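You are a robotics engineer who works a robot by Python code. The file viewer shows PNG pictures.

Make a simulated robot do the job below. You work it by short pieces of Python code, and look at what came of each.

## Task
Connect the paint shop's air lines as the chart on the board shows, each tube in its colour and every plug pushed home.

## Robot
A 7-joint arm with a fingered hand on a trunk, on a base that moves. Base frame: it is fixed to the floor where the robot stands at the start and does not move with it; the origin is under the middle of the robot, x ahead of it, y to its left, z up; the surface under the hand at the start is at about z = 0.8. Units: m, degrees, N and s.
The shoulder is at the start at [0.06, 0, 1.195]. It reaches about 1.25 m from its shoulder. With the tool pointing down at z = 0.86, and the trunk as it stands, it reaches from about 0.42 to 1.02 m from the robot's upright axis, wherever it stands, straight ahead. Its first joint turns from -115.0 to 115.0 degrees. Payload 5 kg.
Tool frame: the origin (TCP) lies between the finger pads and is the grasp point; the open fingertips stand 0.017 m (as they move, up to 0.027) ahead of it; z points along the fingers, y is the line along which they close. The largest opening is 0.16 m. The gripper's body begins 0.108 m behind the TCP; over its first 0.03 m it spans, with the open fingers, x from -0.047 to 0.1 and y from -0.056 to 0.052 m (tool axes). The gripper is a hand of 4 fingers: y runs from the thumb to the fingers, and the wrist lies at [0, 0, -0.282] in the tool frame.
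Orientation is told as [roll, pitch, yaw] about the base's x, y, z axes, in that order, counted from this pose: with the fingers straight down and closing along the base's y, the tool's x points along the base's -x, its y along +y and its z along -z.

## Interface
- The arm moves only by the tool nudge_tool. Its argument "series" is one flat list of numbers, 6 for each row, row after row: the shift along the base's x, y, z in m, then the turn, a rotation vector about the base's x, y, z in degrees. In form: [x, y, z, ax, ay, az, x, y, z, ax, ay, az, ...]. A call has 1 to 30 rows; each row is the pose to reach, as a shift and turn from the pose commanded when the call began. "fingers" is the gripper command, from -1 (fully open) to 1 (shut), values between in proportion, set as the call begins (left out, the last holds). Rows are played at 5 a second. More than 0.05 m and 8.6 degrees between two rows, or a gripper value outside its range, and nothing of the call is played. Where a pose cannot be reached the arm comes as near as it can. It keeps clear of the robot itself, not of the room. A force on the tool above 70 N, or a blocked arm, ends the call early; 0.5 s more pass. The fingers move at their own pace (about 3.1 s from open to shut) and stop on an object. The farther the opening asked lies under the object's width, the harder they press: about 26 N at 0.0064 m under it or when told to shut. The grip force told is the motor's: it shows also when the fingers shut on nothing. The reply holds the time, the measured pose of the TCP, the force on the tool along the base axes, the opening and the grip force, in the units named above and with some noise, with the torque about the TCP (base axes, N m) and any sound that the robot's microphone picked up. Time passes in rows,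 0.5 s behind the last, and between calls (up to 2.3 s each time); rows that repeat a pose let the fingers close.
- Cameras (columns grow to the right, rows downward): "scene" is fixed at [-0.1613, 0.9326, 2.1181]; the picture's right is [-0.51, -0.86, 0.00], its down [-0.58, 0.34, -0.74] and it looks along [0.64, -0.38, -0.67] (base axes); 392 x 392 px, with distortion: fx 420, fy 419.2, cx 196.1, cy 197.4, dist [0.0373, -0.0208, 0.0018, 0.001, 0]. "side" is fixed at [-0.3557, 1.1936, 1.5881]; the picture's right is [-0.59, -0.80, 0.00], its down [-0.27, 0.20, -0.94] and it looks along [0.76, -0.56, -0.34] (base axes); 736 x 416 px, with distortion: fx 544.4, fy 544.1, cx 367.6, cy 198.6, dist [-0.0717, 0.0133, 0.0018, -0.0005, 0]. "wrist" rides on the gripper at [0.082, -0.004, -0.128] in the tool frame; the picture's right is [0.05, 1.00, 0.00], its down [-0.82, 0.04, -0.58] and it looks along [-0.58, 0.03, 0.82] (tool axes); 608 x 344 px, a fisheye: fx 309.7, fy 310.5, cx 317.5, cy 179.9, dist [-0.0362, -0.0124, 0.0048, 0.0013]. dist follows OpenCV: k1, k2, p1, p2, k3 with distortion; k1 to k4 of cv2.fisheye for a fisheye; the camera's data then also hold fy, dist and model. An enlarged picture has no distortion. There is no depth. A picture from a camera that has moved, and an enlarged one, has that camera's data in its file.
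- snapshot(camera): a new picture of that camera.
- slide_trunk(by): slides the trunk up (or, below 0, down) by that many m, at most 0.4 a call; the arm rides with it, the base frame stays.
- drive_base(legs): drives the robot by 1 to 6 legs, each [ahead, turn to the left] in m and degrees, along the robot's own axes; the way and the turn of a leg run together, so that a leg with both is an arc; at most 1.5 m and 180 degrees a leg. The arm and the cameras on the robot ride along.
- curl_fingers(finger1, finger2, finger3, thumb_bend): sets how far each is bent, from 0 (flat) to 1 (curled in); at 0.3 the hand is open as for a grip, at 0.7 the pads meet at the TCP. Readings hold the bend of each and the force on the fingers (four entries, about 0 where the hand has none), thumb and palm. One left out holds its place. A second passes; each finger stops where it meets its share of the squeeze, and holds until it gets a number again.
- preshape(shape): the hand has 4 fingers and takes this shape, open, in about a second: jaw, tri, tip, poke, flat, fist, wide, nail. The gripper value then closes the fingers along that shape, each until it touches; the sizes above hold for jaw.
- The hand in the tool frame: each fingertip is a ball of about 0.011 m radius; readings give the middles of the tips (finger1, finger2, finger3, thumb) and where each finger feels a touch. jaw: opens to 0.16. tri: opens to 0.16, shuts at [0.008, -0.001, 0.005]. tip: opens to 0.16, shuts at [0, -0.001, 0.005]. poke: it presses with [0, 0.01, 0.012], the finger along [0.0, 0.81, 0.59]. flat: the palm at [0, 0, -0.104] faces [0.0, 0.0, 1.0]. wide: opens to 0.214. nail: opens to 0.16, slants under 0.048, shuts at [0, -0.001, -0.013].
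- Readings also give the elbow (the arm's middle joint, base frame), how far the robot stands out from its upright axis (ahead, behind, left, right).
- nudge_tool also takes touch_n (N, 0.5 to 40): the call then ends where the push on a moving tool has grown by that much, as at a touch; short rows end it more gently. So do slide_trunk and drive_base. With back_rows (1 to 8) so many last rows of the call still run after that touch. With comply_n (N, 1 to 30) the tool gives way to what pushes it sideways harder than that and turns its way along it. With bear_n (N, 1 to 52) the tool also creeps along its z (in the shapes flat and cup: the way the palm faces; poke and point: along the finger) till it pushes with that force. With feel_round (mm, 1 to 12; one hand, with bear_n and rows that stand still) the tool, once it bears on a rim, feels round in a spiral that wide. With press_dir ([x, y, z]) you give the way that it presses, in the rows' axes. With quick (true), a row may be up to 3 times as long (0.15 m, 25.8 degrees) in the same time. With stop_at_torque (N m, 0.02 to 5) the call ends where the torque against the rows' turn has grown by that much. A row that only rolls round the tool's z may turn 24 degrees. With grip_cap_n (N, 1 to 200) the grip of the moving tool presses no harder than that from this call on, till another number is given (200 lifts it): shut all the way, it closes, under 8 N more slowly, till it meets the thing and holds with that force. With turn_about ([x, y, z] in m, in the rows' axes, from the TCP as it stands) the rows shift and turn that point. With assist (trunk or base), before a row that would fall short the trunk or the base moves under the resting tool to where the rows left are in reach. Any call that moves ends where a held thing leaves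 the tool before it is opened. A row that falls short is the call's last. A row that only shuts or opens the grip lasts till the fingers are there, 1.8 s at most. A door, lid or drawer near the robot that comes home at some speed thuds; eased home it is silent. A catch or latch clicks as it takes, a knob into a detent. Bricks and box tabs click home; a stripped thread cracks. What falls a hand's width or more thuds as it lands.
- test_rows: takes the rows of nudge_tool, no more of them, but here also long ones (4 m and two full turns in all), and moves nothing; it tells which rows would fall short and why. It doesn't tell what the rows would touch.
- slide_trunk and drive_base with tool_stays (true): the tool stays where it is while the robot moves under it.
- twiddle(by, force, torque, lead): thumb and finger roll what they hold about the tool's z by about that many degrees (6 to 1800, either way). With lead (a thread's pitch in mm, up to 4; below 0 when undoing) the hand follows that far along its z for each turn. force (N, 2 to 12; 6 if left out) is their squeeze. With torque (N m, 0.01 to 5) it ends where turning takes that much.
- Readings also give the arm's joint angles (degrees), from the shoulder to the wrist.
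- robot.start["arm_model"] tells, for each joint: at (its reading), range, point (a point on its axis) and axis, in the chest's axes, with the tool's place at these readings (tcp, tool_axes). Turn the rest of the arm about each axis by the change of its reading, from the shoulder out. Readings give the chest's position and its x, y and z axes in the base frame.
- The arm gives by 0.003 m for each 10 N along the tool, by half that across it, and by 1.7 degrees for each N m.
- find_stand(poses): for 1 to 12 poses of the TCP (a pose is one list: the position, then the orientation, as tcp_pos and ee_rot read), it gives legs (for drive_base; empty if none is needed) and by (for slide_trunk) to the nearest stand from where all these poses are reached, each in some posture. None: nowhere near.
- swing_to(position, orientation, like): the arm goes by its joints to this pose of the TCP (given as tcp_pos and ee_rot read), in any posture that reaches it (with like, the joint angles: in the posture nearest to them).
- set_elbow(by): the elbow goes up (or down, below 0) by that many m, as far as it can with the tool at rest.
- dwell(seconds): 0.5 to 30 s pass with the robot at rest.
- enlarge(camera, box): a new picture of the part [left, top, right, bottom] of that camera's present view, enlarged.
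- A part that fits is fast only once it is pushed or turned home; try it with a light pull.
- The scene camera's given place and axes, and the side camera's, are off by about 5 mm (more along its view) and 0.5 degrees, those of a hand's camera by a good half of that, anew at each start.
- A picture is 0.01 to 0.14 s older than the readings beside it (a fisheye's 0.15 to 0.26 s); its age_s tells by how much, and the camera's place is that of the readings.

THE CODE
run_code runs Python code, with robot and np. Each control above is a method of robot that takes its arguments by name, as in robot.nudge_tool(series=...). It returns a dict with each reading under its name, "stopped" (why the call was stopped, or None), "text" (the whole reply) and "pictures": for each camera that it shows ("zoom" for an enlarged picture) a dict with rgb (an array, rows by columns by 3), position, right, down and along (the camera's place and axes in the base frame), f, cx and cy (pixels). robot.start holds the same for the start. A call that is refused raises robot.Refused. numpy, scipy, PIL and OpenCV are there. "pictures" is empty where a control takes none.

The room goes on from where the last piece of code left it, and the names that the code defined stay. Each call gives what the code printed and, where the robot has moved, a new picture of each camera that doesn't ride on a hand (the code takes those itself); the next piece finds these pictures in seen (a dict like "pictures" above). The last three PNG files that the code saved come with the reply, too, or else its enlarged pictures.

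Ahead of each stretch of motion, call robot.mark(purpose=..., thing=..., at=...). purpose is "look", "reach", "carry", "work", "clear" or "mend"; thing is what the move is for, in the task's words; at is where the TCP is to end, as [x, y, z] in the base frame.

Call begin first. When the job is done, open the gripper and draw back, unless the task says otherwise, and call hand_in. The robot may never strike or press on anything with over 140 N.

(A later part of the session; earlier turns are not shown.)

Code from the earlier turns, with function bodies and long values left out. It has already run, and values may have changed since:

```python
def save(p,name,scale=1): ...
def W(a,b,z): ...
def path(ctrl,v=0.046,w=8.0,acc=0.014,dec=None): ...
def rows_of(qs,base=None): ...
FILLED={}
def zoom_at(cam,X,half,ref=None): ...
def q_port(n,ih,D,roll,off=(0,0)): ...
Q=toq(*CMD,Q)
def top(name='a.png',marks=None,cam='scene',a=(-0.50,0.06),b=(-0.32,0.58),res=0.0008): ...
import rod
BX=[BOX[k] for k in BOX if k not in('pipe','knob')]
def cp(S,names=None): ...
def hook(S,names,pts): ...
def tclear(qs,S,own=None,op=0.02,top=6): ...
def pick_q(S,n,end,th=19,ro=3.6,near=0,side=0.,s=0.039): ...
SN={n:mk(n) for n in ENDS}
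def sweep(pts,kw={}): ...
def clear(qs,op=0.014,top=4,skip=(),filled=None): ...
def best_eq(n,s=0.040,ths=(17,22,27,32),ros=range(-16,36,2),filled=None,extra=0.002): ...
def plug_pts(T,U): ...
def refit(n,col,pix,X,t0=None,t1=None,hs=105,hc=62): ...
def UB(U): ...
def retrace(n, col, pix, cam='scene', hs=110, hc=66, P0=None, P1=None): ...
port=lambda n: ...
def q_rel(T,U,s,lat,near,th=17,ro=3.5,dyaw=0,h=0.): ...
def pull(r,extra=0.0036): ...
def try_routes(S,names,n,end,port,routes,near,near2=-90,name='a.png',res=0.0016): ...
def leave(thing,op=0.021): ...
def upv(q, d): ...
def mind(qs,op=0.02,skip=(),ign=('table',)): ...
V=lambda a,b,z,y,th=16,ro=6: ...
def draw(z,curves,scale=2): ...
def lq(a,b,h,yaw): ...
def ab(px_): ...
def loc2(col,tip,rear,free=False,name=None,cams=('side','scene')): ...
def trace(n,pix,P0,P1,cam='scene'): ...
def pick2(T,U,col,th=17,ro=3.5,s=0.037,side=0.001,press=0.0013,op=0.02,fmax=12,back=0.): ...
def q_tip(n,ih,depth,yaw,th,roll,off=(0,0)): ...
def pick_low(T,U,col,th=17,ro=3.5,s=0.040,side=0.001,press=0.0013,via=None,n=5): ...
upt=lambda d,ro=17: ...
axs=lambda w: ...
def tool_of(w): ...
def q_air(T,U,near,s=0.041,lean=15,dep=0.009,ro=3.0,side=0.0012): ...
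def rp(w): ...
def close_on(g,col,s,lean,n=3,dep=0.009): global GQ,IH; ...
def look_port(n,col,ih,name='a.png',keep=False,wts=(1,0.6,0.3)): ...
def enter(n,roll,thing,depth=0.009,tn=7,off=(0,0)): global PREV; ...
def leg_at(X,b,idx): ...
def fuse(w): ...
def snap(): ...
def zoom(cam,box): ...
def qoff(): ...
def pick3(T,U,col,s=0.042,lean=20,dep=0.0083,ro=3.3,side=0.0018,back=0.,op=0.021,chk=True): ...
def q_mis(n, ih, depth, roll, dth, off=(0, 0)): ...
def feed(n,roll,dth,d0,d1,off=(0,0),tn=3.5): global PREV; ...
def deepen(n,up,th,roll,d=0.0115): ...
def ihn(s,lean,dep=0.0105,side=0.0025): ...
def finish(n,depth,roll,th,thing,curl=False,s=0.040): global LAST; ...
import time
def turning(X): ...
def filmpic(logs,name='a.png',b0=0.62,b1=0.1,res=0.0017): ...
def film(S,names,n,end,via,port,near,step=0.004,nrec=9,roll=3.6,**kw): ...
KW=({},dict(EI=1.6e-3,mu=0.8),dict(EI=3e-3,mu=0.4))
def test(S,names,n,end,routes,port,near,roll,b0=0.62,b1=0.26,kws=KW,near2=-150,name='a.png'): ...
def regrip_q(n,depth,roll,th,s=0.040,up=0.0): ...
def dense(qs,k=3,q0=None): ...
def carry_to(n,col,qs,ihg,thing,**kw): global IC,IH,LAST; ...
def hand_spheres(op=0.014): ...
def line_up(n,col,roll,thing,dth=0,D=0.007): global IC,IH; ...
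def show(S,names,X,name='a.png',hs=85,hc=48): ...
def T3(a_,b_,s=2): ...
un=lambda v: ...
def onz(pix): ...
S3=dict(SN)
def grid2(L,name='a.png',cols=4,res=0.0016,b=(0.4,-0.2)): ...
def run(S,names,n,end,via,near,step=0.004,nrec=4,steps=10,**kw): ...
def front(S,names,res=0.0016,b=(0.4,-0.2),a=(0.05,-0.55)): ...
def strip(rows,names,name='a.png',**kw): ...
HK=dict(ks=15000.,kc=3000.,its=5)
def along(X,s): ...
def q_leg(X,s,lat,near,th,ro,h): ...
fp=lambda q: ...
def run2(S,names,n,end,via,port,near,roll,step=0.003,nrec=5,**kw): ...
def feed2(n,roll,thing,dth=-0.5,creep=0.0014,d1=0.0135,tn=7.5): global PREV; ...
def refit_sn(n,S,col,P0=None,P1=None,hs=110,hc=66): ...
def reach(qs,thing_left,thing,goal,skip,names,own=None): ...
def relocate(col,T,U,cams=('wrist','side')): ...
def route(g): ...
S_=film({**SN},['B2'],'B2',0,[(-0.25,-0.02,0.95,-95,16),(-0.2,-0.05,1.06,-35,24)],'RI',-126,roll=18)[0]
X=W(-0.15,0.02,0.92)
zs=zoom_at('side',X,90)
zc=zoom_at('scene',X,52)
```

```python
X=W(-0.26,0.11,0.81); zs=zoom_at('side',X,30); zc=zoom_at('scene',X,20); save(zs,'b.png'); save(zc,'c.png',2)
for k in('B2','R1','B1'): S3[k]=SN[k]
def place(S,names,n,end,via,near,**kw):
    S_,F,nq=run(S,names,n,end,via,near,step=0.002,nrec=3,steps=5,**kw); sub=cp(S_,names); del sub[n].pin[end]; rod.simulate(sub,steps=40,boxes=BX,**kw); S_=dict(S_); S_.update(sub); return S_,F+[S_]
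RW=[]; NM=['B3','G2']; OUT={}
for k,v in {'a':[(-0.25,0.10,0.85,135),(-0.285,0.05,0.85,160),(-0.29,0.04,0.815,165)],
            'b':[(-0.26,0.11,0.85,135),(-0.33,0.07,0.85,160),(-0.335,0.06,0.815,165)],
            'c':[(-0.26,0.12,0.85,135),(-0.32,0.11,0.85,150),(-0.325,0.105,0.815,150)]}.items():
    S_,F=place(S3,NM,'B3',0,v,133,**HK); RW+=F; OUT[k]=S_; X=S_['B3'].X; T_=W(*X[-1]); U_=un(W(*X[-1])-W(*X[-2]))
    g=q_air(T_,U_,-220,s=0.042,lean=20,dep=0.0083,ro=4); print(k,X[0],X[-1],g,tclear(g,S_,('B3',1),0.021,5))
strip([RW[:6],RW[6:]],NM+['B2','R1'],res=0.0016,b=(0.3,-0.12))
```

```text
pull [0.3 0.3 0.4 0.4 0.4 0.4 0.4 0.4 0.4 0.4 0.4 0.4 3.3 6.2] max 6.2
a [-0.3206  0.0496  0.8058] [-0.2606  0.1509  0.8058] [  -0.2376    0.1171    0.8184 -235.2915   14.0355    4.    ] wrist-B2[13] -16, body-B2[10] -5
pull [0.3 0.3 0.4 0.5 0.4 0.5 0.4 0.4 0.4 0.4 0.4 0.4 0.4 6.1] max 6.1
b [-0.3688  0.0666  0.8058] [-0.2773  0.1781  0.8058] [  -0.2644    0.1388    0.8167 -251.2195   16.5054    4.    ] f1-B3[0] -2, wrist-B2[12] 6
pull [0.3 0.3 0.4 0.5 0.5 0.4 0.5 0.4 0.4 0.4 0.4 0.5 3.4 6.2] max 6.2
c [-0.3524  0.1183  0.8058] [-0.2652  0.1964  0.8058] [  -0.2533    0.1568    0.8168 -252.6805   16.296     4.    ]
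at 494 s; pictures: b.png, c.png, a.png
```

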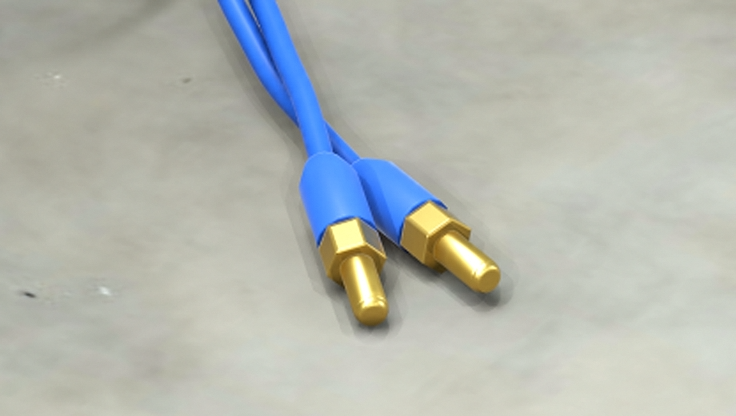

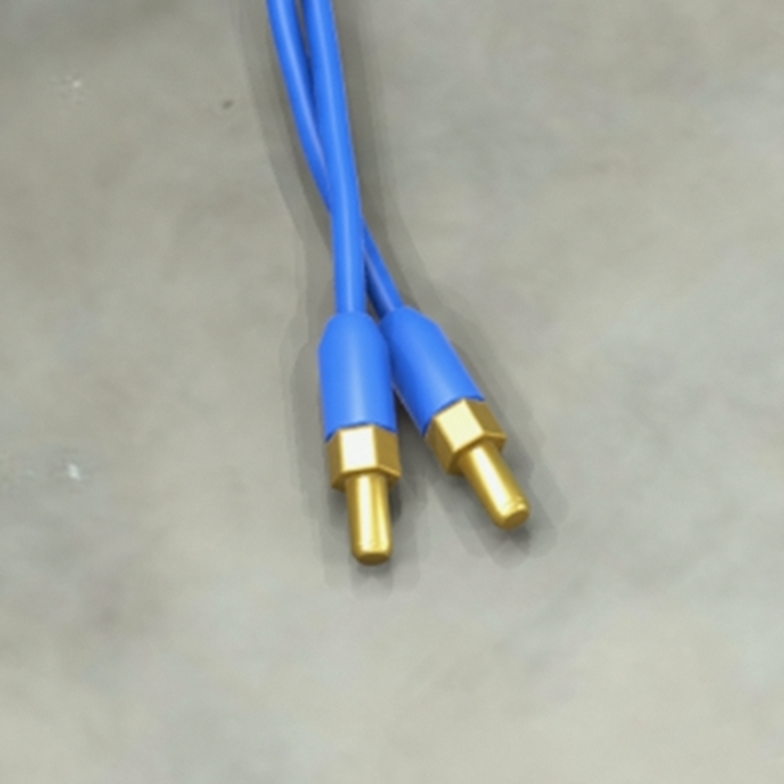

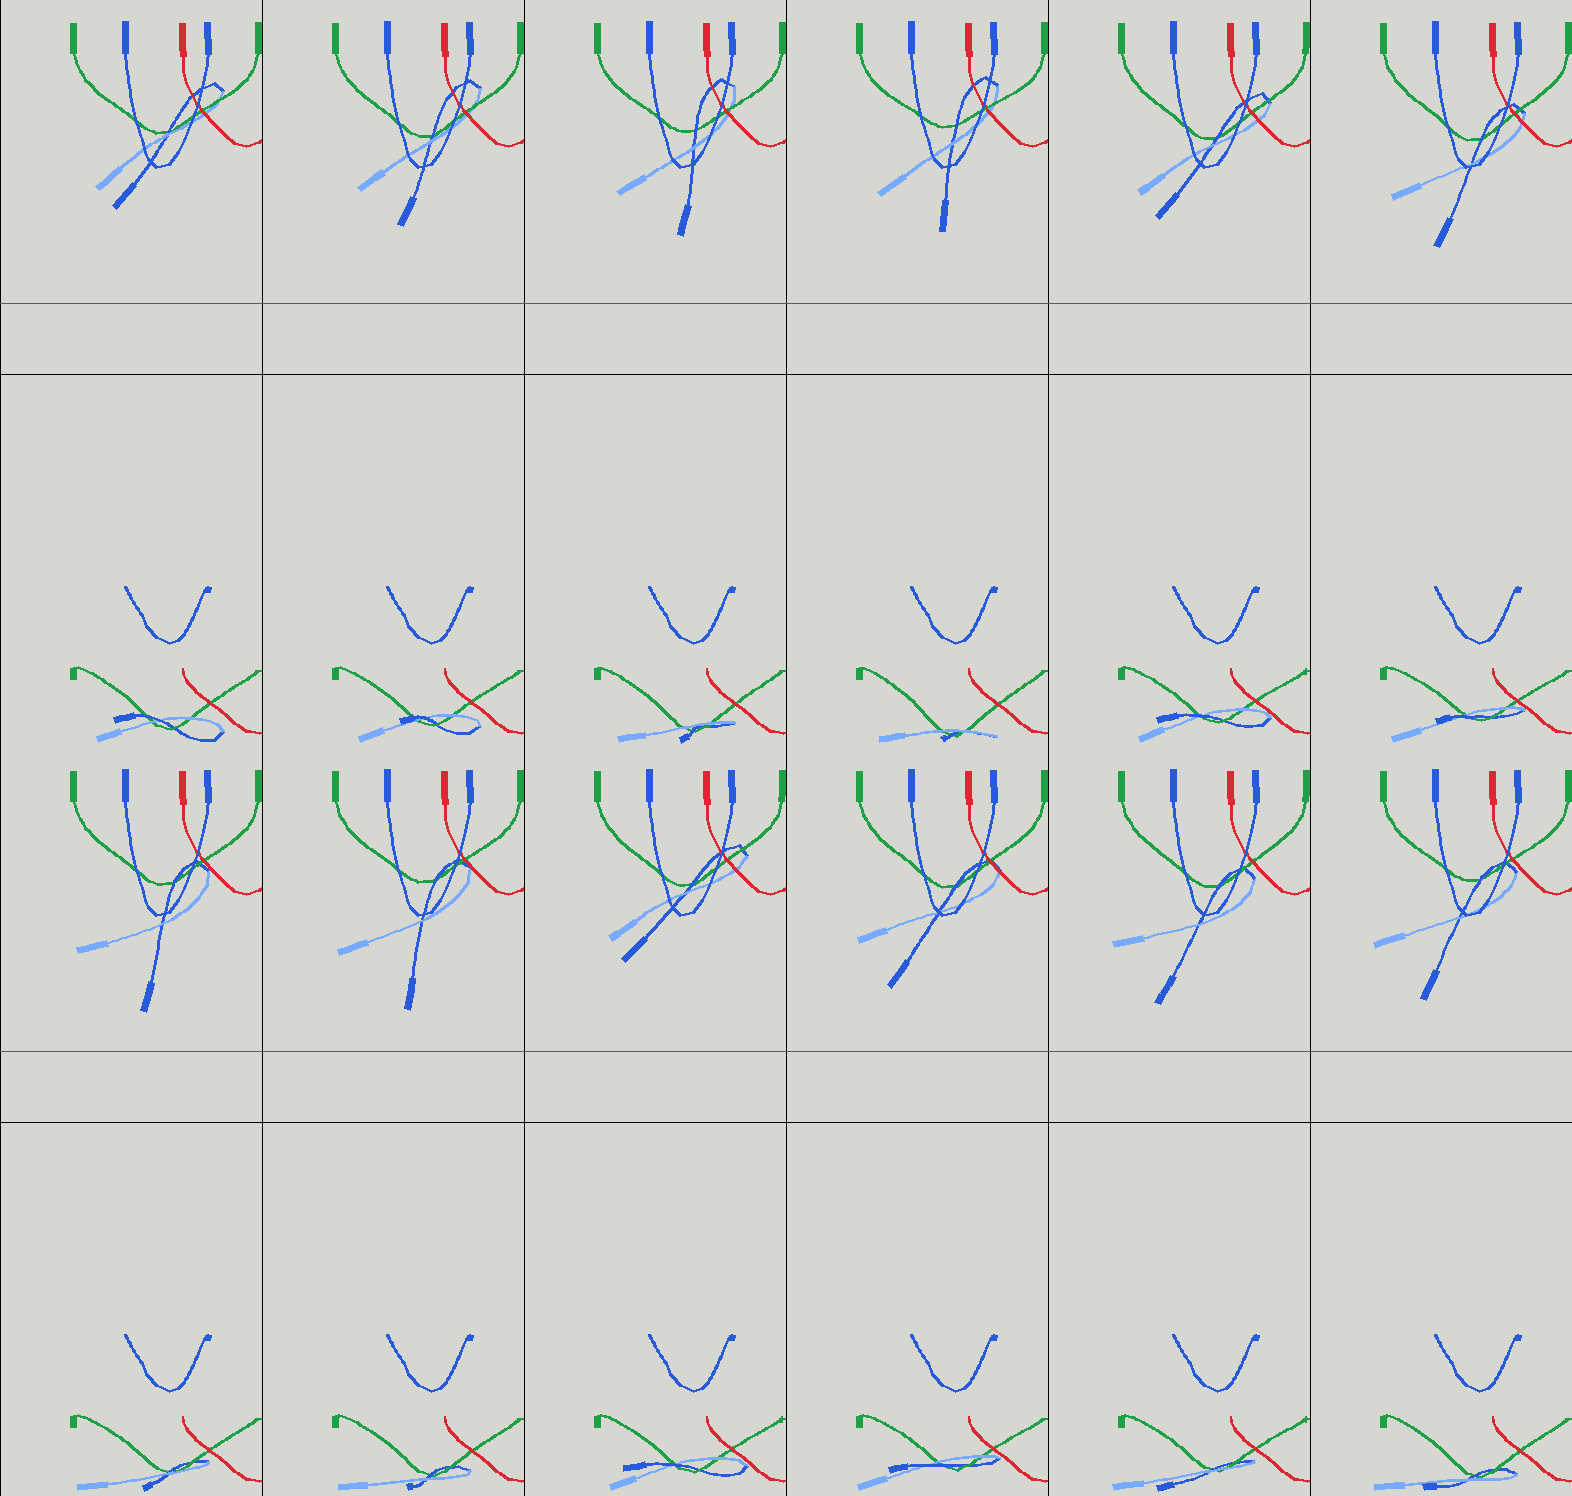

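```python
NM=['B3','G2','R1']; t0=time.time(); RW=[]
S6,_=place(S3,['B3','G2'],'B3',0,[(-0.255,0.115,0.85,135),(-0.30,0.09,0.85,150),(-0.305,0.085,0.819,152)],133,**HK); X=S6['B3'].X
g=q_air(W(*X[-1]),un(W(*X[-1])-W(*X[-2])),-220,s=0.042,lean=20,dep=0.0083,ro=4); print(X[0],X[-1],g,tclear(g,S6,('B3',1),0.021,5))
for k,(S0,nr,v) in {'ccw':(S6,-240,[(-0.33,0.10,0.89,-210),(-0.36,-0.05,0.96,-165),(-0.28,-0.2,1.06,-115),(-0.24,-0.3,1.18,-80),(-0.26,-0.3,1.34,-50)]),
                    'cw':(S6,120,[(-0.33,0.10,0.89,120),(-0.34,-0.03,0.98,100),(-0.28,-0.17,1.08,70),(-0.24,-0.27,1.2,40),(-0.26,-0.3,1.34,20)]),
                    'ccw-c':(OUT['c'],-240,[(-0.33,0.10,0.89,-210),(-0.36,-0.05,0.96,-165),(-0.28,-0.2,1.06,-115),(-0.24,-0.3,1.18,-80),(-0.26,-0.3,1.34,-50)])}.items():
    S_,F,nq=run(S0,NM,'B3',1,v,nr,step=0.002,nrec=7,**HK); RW.append(F); print(k,nq,time.time()-t0)
strip(RW,NM+['B2'],res=0.0026,b=(0.22,-0.4))
```

```text
pull [0.3 0.3 0.3 0.5 0.5 0.4 0.5 0.4 0.4 0.4 0.4 0.4 0.3 0.3] max 0.5
[-0.3327  0.0994  0.8058] [-0.2603  0.1767  0.8058] [  -0.2428    0.1395    0.818  -244.3549   14.6349    4.    ] wrist-B2[13] 1
pull [0.3 0.4 0.5 0.5 0.5 0.6 0.9 1.5 2.5 3.9 5.2 0.8 0.8 0.8] max 12.6
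ccw 28 19.09245228767395
pull [0.3 0.4 0.5 0.6 0.8 1.1 1.6 2.4 3.  5.5 0.8 0.8 0.8 0.8] max 23.3
cw 20 34.96158742904663
pull [0.4 0.4 0.5 0.5 0.5 0.6 0.9 1.5 2.4 3.9 2.1 0.8 0.8 0.8] max 11.2
ccw-c 29 51.36543846130371
at 494 s; pictures: a.png
```

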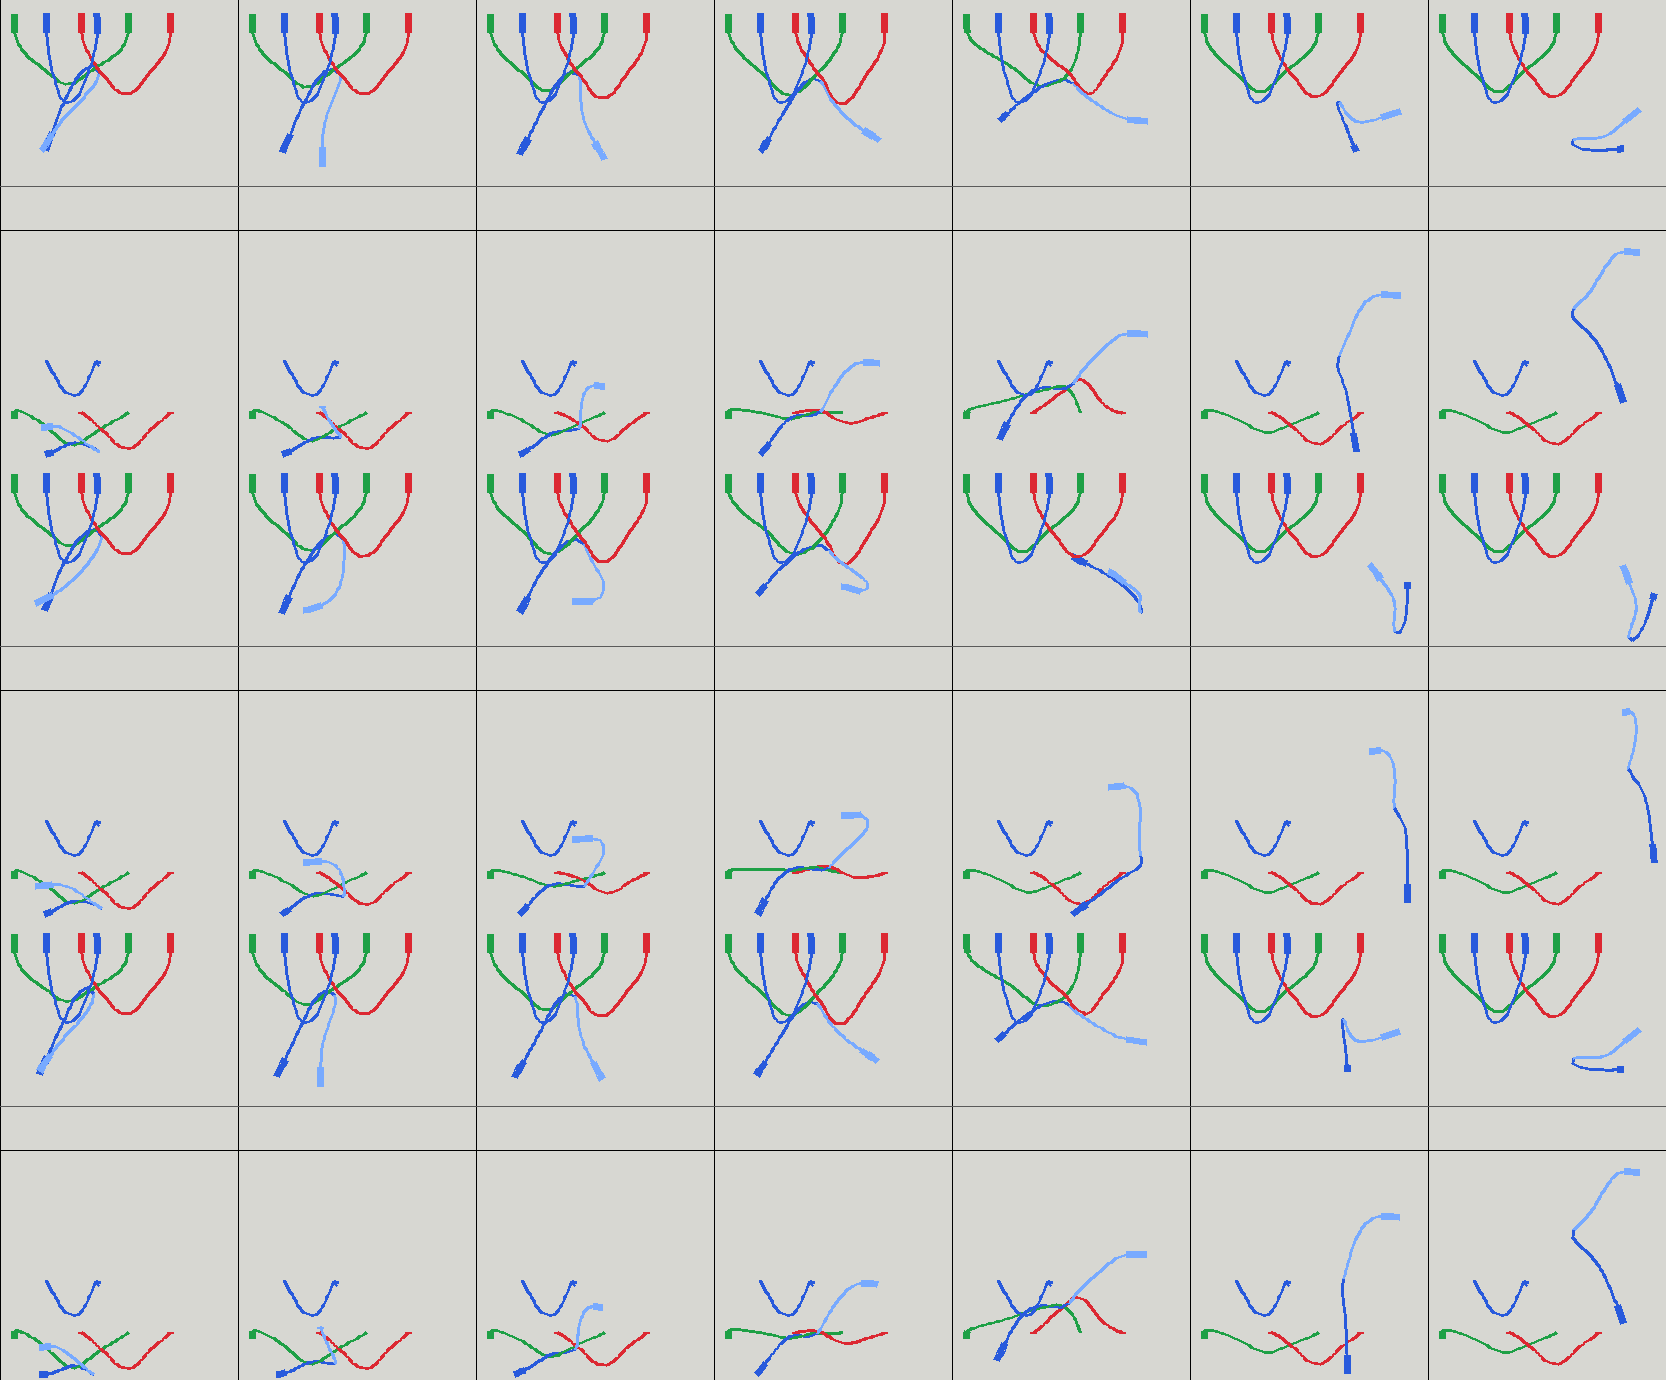

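```python
NM=['B3','G2','R1']; t0=time.time(); RW=[]
for k,(S0,nr,v) in {'low':(S6,-240,[(-0.33,0.10,0.87,-210),(-0.37,-0.05,0.87,-165),(-0.32,-0.22,0.87,-115),(-0.29,-0.38,0.9,-100),(-0.29,-0.52,0.93,-95)]),
                    'mid':(S6,-240,[(-0.33,0.10,0.88,-210),(-0.36,-0.05,0.92,-165),(-0.28,-0.2,0.96,-110),(-0.22,-0.36,1.0,-90),(-0.2,-0.5,1.05,-90)]),
                    'front':(S6,-240,[(-0.33,0.10,0.88,-210),(-0.37,-0.03,0.92,-170),(-0.37,-0.18,0.96,-130),(-0.42,-0.3,1.0,-125),(-0.48,-0.4,1.05,-125)])}.items():
    S_,F,nq=run(S0,NM,'B3',1,v,nr,step=0.002,nrec=7,**HK); RW.append(F); print(k,nq,time.time()-t0)
strip(RW,NM+['B2'],res=0.003,b=(0.2,-0.56))
```

```text
pull [0.3 0.4 0.4 0.4 0.4 0.4 0.5 1.1 2.7 2.9 1.2 1.6 0.5 1.1] max 4.2
low 26 14.68724250793457
pull [0.3 0.4 0.4 0.5 0.5 0.5 0.6 0.8 1.9 4.2 4.7 1.6 0.7 0.7] max 6.8
mid 27 30.41169571876526
pull [0.3 0.4 0.5 0.5 0.5 0.5 0.9 1.5 2.9 2.4 1.  0.7 0.7 0.7] max 16.0
front 23 43.950480699539185
at 494 s; pictures: a.png
```

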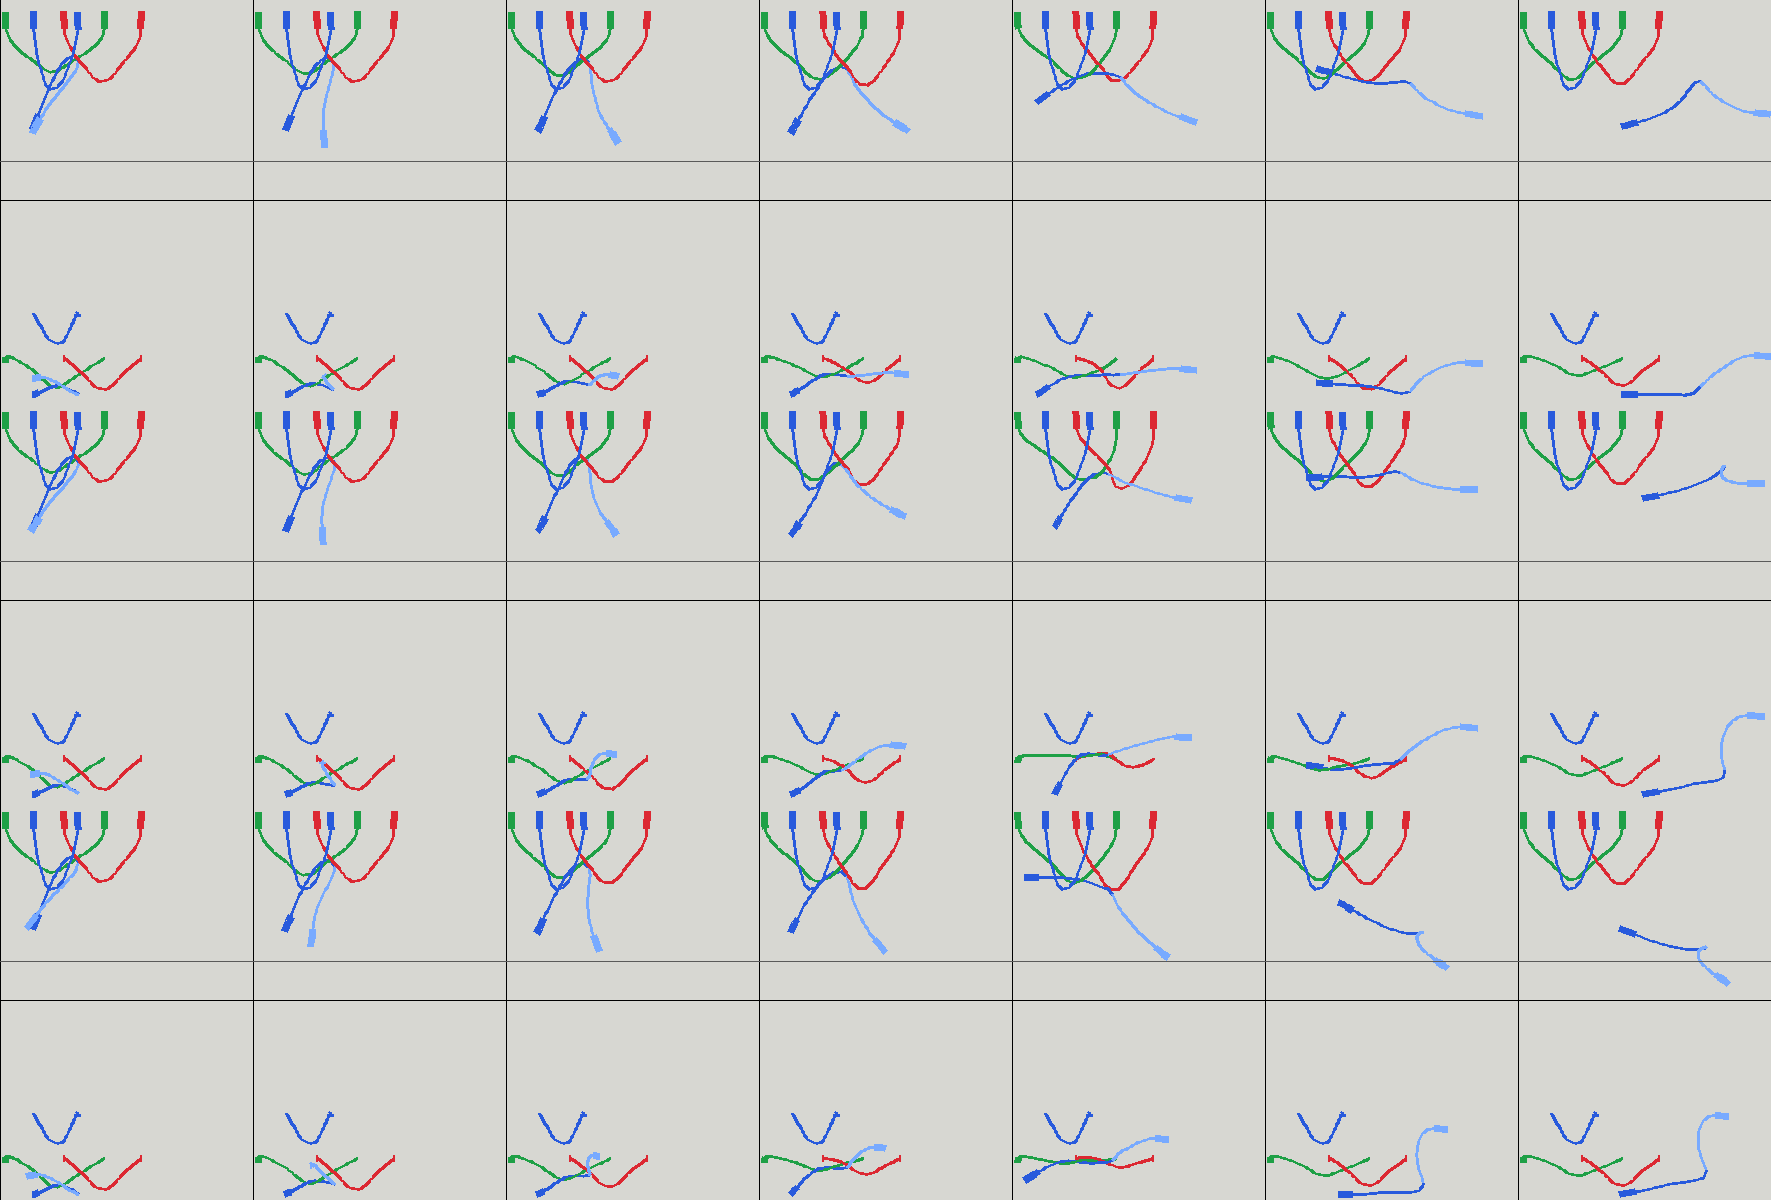

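```python
K1a=loc2('K',(233,438),(280,395)); K1b=loc2('K',(353,497),(360,437),name='b.png')
trace('K1',[(300,377,4),(330,350,6),(352,328,9),(380,298,4),(410,275,3),(440,252,3),(453,220,3),(447,195,3),(428,186,3),(405,196,3),(392,222,3),(385,260,8),(379,295,11),(375,335,10),(370,375,5),(364,410,5)],K1a,K1b)
RW=[]; NM=['K1','G1']; t0=time.time()
via=[(-0.39,0.29,0.86,-185),(-0.45,0.26,1.0,-150),(-0.38,0.19,1.22,-85),(-0.34,0.16,1.35,-20),(-0.27,0.33,1.12,10,-3),(-0.17,0.47,0.97,5,-8)]
for kw in KW:
    S_,F=run2(SN,NM,'K1',1,via,'M0',-187,-10,nrec=7,**kw); RW.append(F); print(time.time()-t0)
strip(RW,NM+['B3','B1'],res=0.0024,b=(0.58,0.05))
```

```text
K tip [-0.2898  0.3935  0.8066] yaw 132.0 pitch -0.1 score 618
K tip [-0.3384  0.2992  0.8069] yaw 173.7 pitch 0.4 score 371
K1 len 0.463
pull [0.5 0.6 0.6 0.6 0.8 0.8 0.8 0.7 0.6 0.5 0.6 0.6 0.6 2. ] max 2.0
39 turn -319 tip [-0.2852  0.3338  0.8056] rear z 0.805 yaw -139 | thtip-table 1@0, f1-table 2@0 | f1-G1[8] 1, f2-G1[10] 9, f3-G1[12] 9
10.777224779129028
pull [0.5 0.5 0.6 0.6 0.7 0.8 0.8 0.6 0.5 0.5 0.6 0.6 0.5 2. ] max 2.0
39 turn 41 tip [-0.4022  0.2906  0.8059] rear z 0.805 yaw -138 | thtip-table 1@0, f1-table 2@0 | 
22.23255443572998
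pull [0.4 0.6 0.6 0.6 0.8 0.8 0.8 0.8 0.7 0.6 0.6 0.6 0.5 1.9] max 1.9
39 turn -74 tip [-0.2795  0.63    0.8057] rear z 0.805 yaw -254 | th-parcel -46@0, thtip-parcel -15@0 | 
33.56425619125366
at 494 s; pictures: b.png, a.png
```

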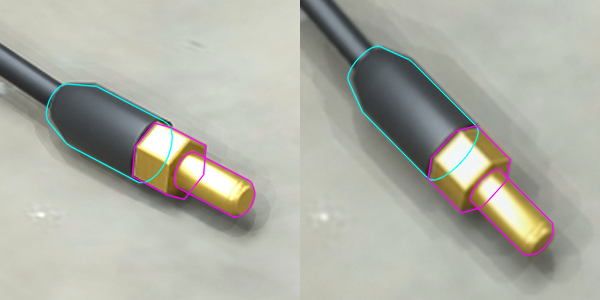

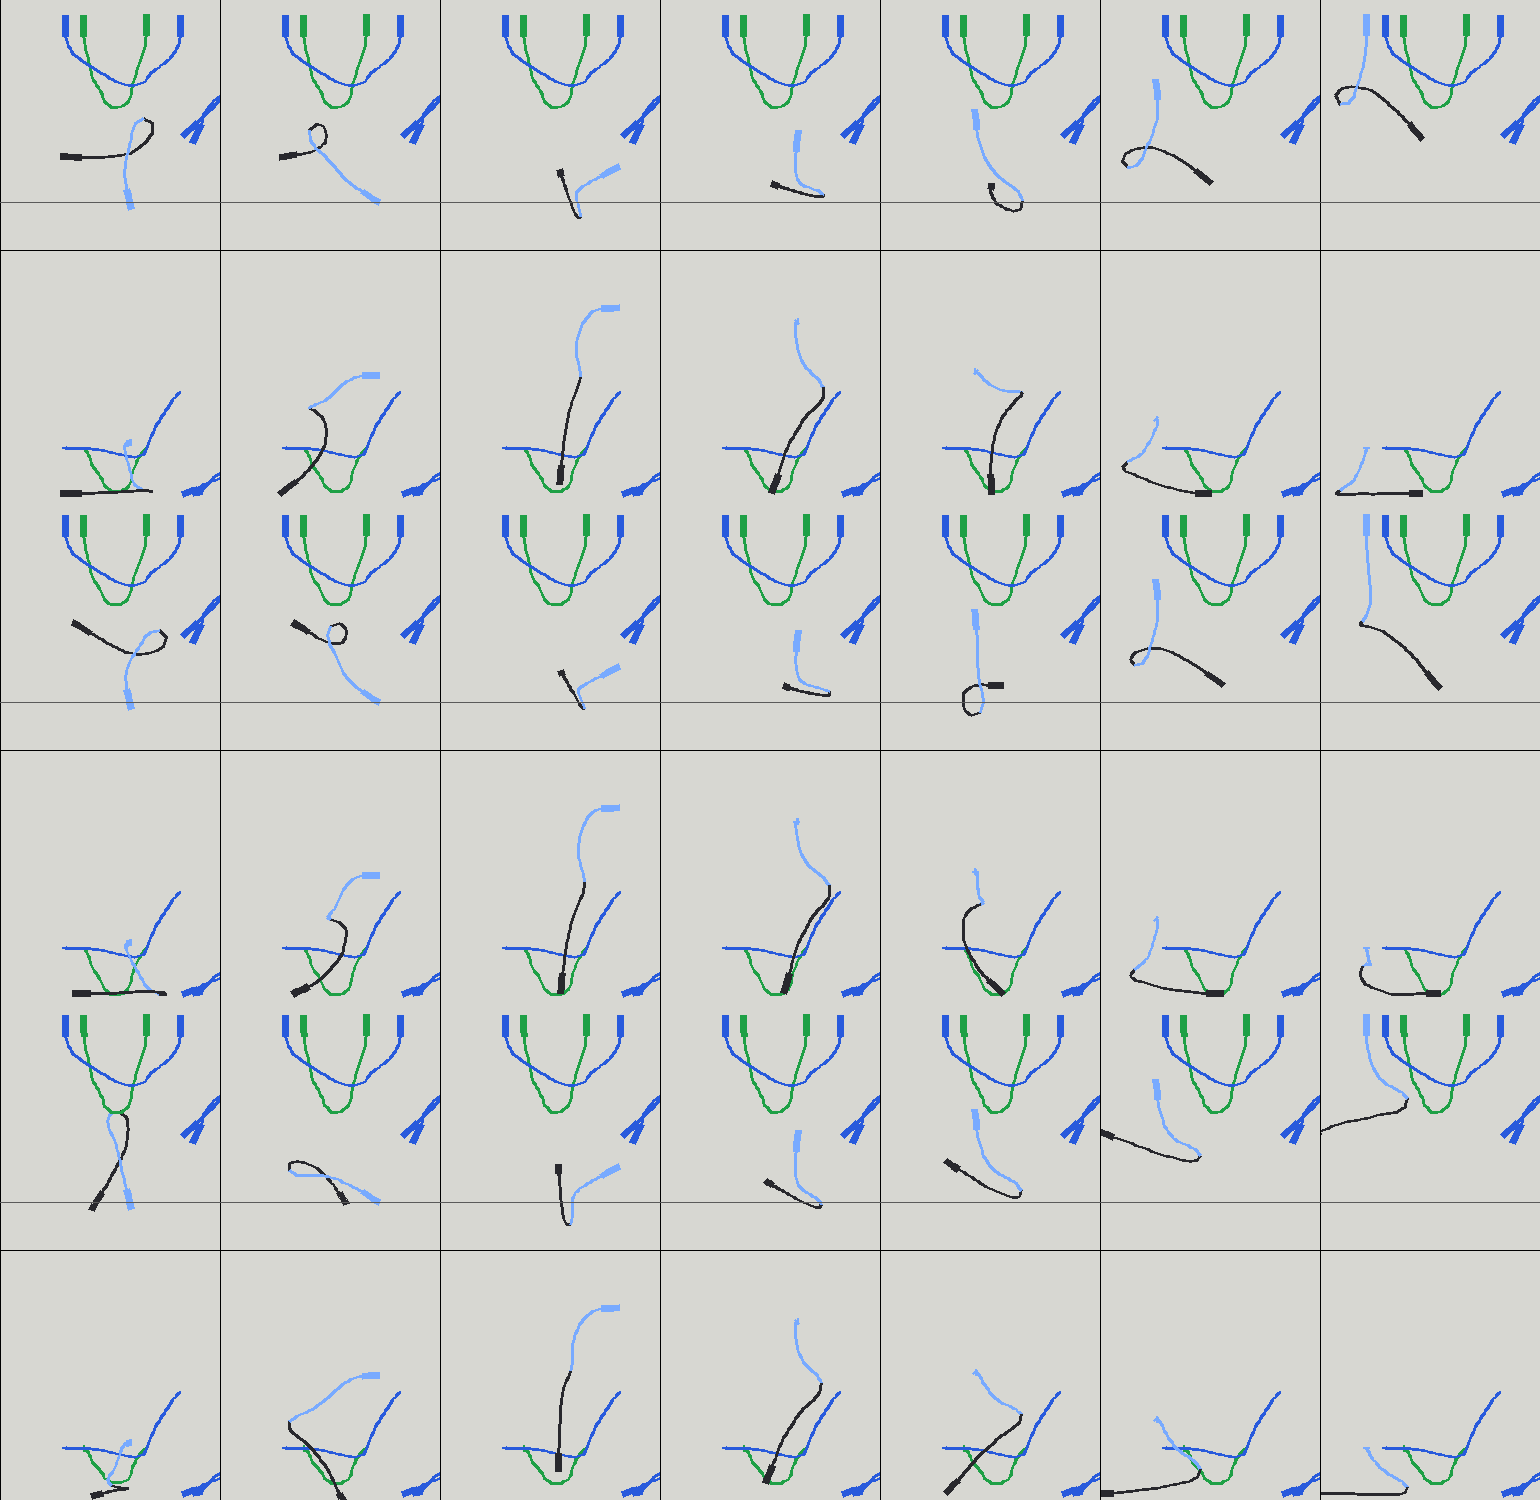

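```python
RW=[]; t0=time.time()
via=[(-0.32,0.40,0.88,130),(-0.36,0.38,1.05,100),(-0.34,0.26,1.28,40),(-0.335,0.14,1.35,0),(-0.27,0.33,1.12,0,-3),(-0.17,0.48,0.97,0,-8)]
for kw in KW:
    S_,F=run2(SN,NM,'K1',0,via,'M0',132,-10,nrec=7,**kw); RW.append(F); print(time.time()-t0)
strip(RW,NM+['B3','B1'],res=0.0024,b=(0.58,0.05))
```

```text
pull [0.6 0.8 0.7 0.8 0.8 0.8 0.8 0.8 0.8 0.6 0.5 0.4 0.1 2. ] max 2.0
34 turn 3 tip [-0.4565  0.4191  0.7842] rear z 0.806 yaw -177 | thtip-table 1@0, f1-table 2@0 | 
11.855216264724731
pull [0.7 0.8 0.7 0.8 0.8 0.8 0.8 0.7 0.6 0.6 0.6 0.4 0.5 2. ] max 2.0
34 turn 47 tip [-0.3567  0.2141  0.8052] rear z 0.806 yaw -133 | thtip-table 1@0, f1-table 2@0 | f3-B3[0] 8
23.396358013153076
pull [0.6 0.9 1.  0.8 0.8 0.8 0.8 0.8 0.8 0.8 0.7 0.7 0.6 2. ] max 2.0
34 turn 293 tip [-0.2314  0.6159  0.805 ] rear z 0.810 yaw -247 | th-parcel -51@0, thtip-parcel -30@0 | 
34.94912886619568
at 494 s; pictures: a.png
```

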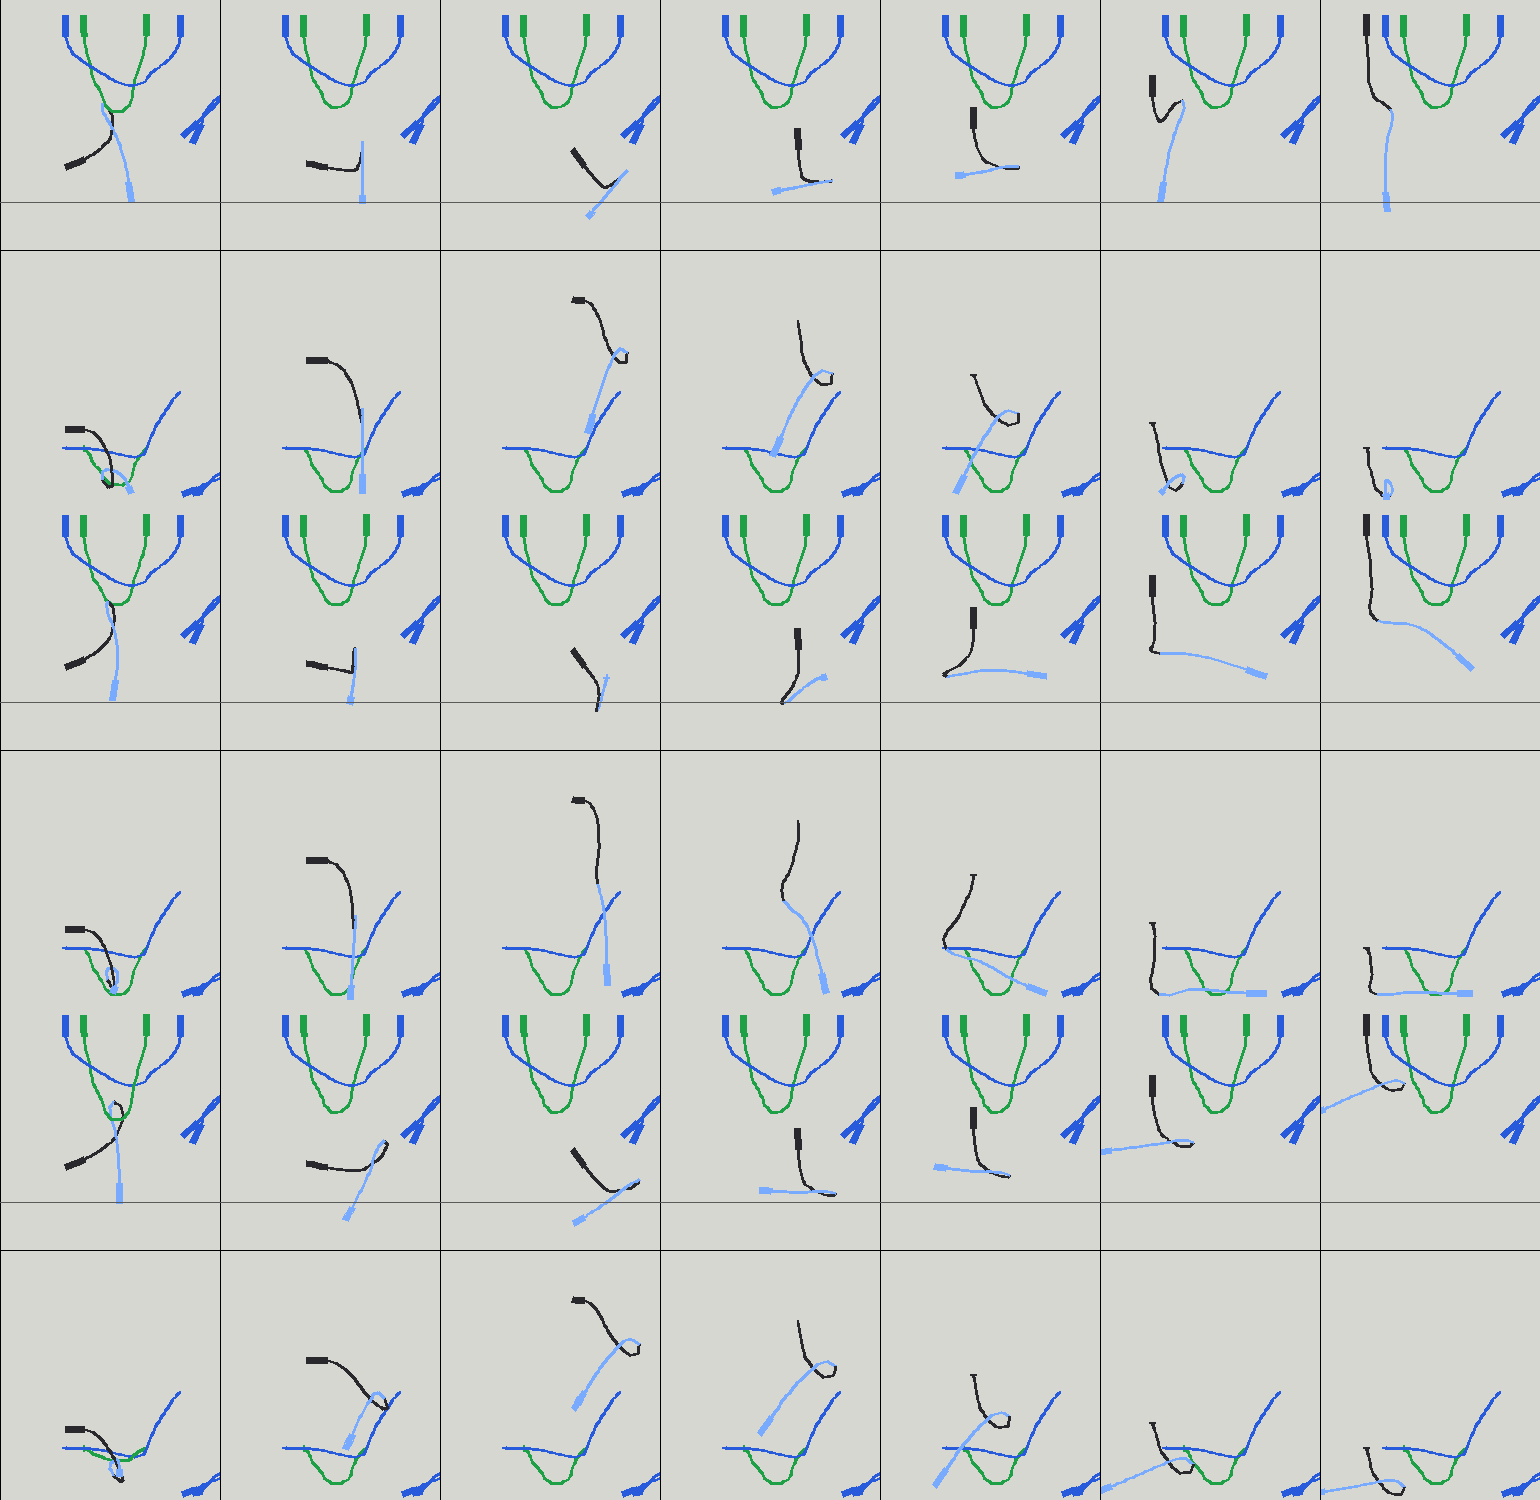

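```python
fl={**FILLED,'M0':'K','WO':'K'}
for lean in(8,12,16):
    for ro in(-4,-10,-20,-30,-40):
        print(lean,ro,clear(q_port('WI',ihn(0.041,lean),-0.011,ro),0.006,4,('WI',),fl))
for th in(22,30,38):
    for ro in(-16,-24,-32):
        print(th,ro,'open:',clear(regrip_q('WI',0.0105,ro,th,s=0.042),0.02,3,('WI',),fl),'| home:',clear(regrip_q('WI',0.0175,ro,th,s=0.042),0.012,3,('WI',),fl))
```

```text
8 -4 f3-portAS -10@0, f3-blkAS -4@0, th-plugWO 3@0, thtip-plugWO 4@0
8 -10 f3-portAS -10@0, f3-blkAS -4@0, th-plugWO 8@0, thtip-plugWO 9@0
8 -20 f3-portAS -9@0, f3-blkAS -2@0, f3-pipe 14@0, th-plugWO 15@0
8 -30 f3-portAS -3@0, f3-blkAS -0@0, f3-pipe 17@0, body-pipe 17@0
8 -40 f3-portAS -0@0, f3-blkAS 1@0, body-pipe 15@0, f3-pipe 18@0
12 -4 f3-portAS -10@0, f3-blkAS -5@0, th-plugWO 3@0, thtip-plugWO 4@0
12 -10 f3-portAS -10@0, f3-blkAS -5@0, th-plugWO 7@0, thtip-plugWO 8@0
12 -20 f3-portAS -8@0, f3-blkAS -4@0, th-plugWO 14@0, thtip-plugWO 15@0
12 -30 f3-portAS -2@0, f3-blkAS 1@0, f3-pipe 20@0, th-plugWO 21@0
12 -40 f3-portAS 2@0, f3-blkAS 3@0, body-pipe 23@0, f3-pipe 23@0
16 -4 f3-portAS -9@0, f3-blkAS -6@0, th-plugWO 3@0, thtip-plugWO 4@0
16 -10 f3-portAS -9@0, f3-blkAS -6@0, th-plugWO 7@0, thtip-plugWO 8@0
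16 -20 f3-portAS -6@0, f3-blkAS -5@0, th-plugWO 14@0, thtip-plugWO 15@0
16 -30 f3-portAS -1@0, f3-blkAS 2@0, th-plugWO 21@0, thtip-plugWO 21@0
16 -40 f3-portAS 4@0, f3-blkAS 5@0, thtip-plugWO 26@0, thtip-blkWT 27@0
22 -16 open: f3-portAS -2@0, th-plugWO 0@0, thtip-plugWO 1@0 | home: f3-blkAS -10@0, f3-portAS -8@0, th-plugWO 1@0
22 -24 open: f3-portAS 4@0, f3-blkAS 5@0, thtip-plugWO 6@0 | home: f3-blkAS -2@0, f3-portAS -2@0, th-plugWO 6@0
22 -32 open: f3-blkAS 8@0, f3-portAS 10@0, thtip-plugWO 11@0 | home: f3-blkAS -2@0, f3-portAS 4@0, thtip-plugWO 11@0
30 -16 open: f3-portAS -0@0, th-plugWO -0@0, thtip-plugWO 0@0 | home: f3-blkAS -12@0, f3-portAS -7@0, th-plugWO 0@0
30 -24 open: f3-blkAS 5@0, thtip-plugWO 5@0, f3-portAS 6@0 | home: f3-blkAS -1@0, f3-portAS 0@0, th-plugWO 6@0
30 -32 open: thtip-plugWO 10@0, f3-blkAS 11@0, th-plugWO 12@0 | home: f3-blkAS 1@0, f3-portAS 8@0, thtip-plugWO 11@0
38 -16 open: th-plugWO -1@0, thtip-plugWO 0@0, f3-portAS 0@0 | home: f3-blkAS -12@0, f3-portAS -4@0, th-plugWO -0@0
38 -24 open: thtip-plugWO 5@0, th-plugWO 5@0, f3-blkAS 6@0 | home: f3-blkAS -6@0, f3-portAS 2@0, th-plugWO 5@0
38 -32 open: thtip-plugWO 10@0, th-plugWO 11@0, f3-blkAS 13@0 | home: f3-blkAS 4@0, thtip-plugWO 11@0, th-plugWO 11@0
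at 494 s; pictures: none, as the robot has not moved
```

```python
for th in(22,28):
    for ro in(-40,-46):
        print(th,ro,'open:',clear(regrip_q('WI',0.0105,ro,th,s=0.041),0.02,3,('WI',),fl),'| home:',clear(regrip_q('WI',0.0175,ro,th,s=0.041),0.012,3,('WI',),fl))
qq=q_port('WI',ihn(0.041,10),-0.011,-45)
print(robot.test_rows(series=rows_of(path([Q,V(-0.25,0.1,1.15,0),V(-0.25,0.33,1.15,0,12,-10),qq],v=0.1,w=20,acc=1)+[regrip_q('WI',0.0175,-46,28)]))['text'][:80])
Kl=loc2('K',(870,549),(900,493),name='b.png'); Kr=loc2('K',(916,564),(945,509),name='c.png')
print(SN['K2'].X[[0,-1]])
pix=[(912,460,4),(930,415,3),(950,380,3),(962,350,3),(966,315,3),(975,283,3),(990,263,3),(1012,257,3),(1033,267,3),(1042,292,3),(1035,325,3),(1025,360,3),(1012,392,3),(990,425,3),(968,465,4)]
if SN['K2'].X[0,1]>SN['K2'].X[-1,1]: trace('K2',pix,Kl,Kr); eR=1
else: trace('K2',pix[::-1],Kr,Kl); eR=0
T,U=Kl; g0=q_rel(T,U,0.050,-0.003,-205,th=14,ro=4.5,h=0.0008); g1=q_rel(T,U,0.050,-0.046,-205,th=14,ro=4,h=0.0008)
print(g0,tclear(g0,SN,None,0.021,4),'|',tclear(g1,{k:SN[k] for k in('R1','B3','B2')},None,0.021,4))
S7=hook(SN,['K2'],[fp(g0),fp(g1)]); g=pick_q(S7,'K2',eR,20,3.3,near=-205); print(g,tclear(g,S7,('K2',eR)))
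KW=(dict(EI=2.2e-3,mu=0.55),dict(EI=2.55e-3,mu=0.45),dict(EI=2.9e-3,mu=0.4))
via=[(-0.37,-0.15,0.98,-170),(-0.37,-0.03,1.24,-95),(-0.35,0.13,1.33,-30),(-0.27,0.33,1.12,0,-3),(-0.17,0.485,0.97,0,-8)]
RW=[]
for kw in KW:
    S_,F=run2(S7,['K2'],'K2',eR,via,'M0',-205,-10,nrec=7,**kw); RW.append(F)
strip(RW,['K2','K1','B3','B2','G1'],res=0.0034,b=(0.58,-0.28))
```

```text
22 -40 open: f3-blkAS 11@0, f3-portAS 14@0, thtip-plugWO 14@0 | home: f3-blkAS 4@0, f3-portAS 9@0, thtip-plugWO 15@0
22 -46 open: f3-blkAS 14@0, f3-portAS 17@0, thtip-plugWO 17@0 | home: f3-blkAS 6@0, f3-portAS 11@0, f3-man 15@0
28 -40 open: thtip-plugWO 14@0, f3-blkAS 14@0, th-plugWO 18@0 | home: f3-blkAS 6@0, f3-portAS 12@0, thtip-plugWO 15@0
28 -46 open: thtip-plugWO 17@0, f3-blkAS 18@0, f3-man 20@0 | home: f3-blkAS 11@0, f3-portAS 17@0, f3-man 17@0
every row is in reach
fingertips at the last pose, as now bent (base frame): [[0
K tip [-0.3794 -0.1162  0.8066] yaw 153.9 pitch 0.4 score 740
K tip [-0.392  -0.1523  0.8066] yaw 152.4 pitch 0.1 score 747
[[-0.3786 -0.1114  0.8058]
 [-0.3957 -0.1522  0.8058]]
K2 len 0.458
[  -0.3332   -0.1355    0.8148 -206.1289   14.        4.5   ] f2tip-K2[20] -1, f2-K2[20] 0, thtip-K2[1] 9 | 
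[  -0.3582   -0.1704    0.814  -206.785    20.        3.3   ] 
pull [0.4 0.6 0.6 0.6 0.8 0.8 0.8 0.8 0.6 0.6 0.6 0.5 0.5 1.9] max 1.9
39 turn 57 tip [-0.3316  0.2504  0.8053] rear z 0.806 yaw -123 | thtip-table 1@0, f1-table 2@0 | thtip-K1[21] -9, th-K1[21] 2, f2tip-K1[20] 7
pull [0.4 0.6 0.6 0.7 0.8 0.8 0.8 0.8 0.7 0.6 0.6 0.5 0.5 1.9] max 1.9
39 turn 62 tip [-0.3096  0.26    0.8053] rear z 0.806 yaw -117 | thtip-table 1@0, f1-table 2@0 | thtip-K1[20] -8, f1-G1[12] -4, f1-K1[6] -4
pull [0.4 0.6 0.6 0.7 0.8 0.8 0.8 0.8 0.7 0.6 0.7 0.6 0.5 1.9] max 1.9
39 turn 68 tip [-0.2881  0.2634  0.8052] rear z 0.806 yaw -112 | thtip-table 1@0, f1-table 2@0 | f1-K1[14] -6, thtip-K1[20] -3, f2tip-K1[19] -3
at 494 s; pictures: scene, side, b.png, c.png, a.png
```

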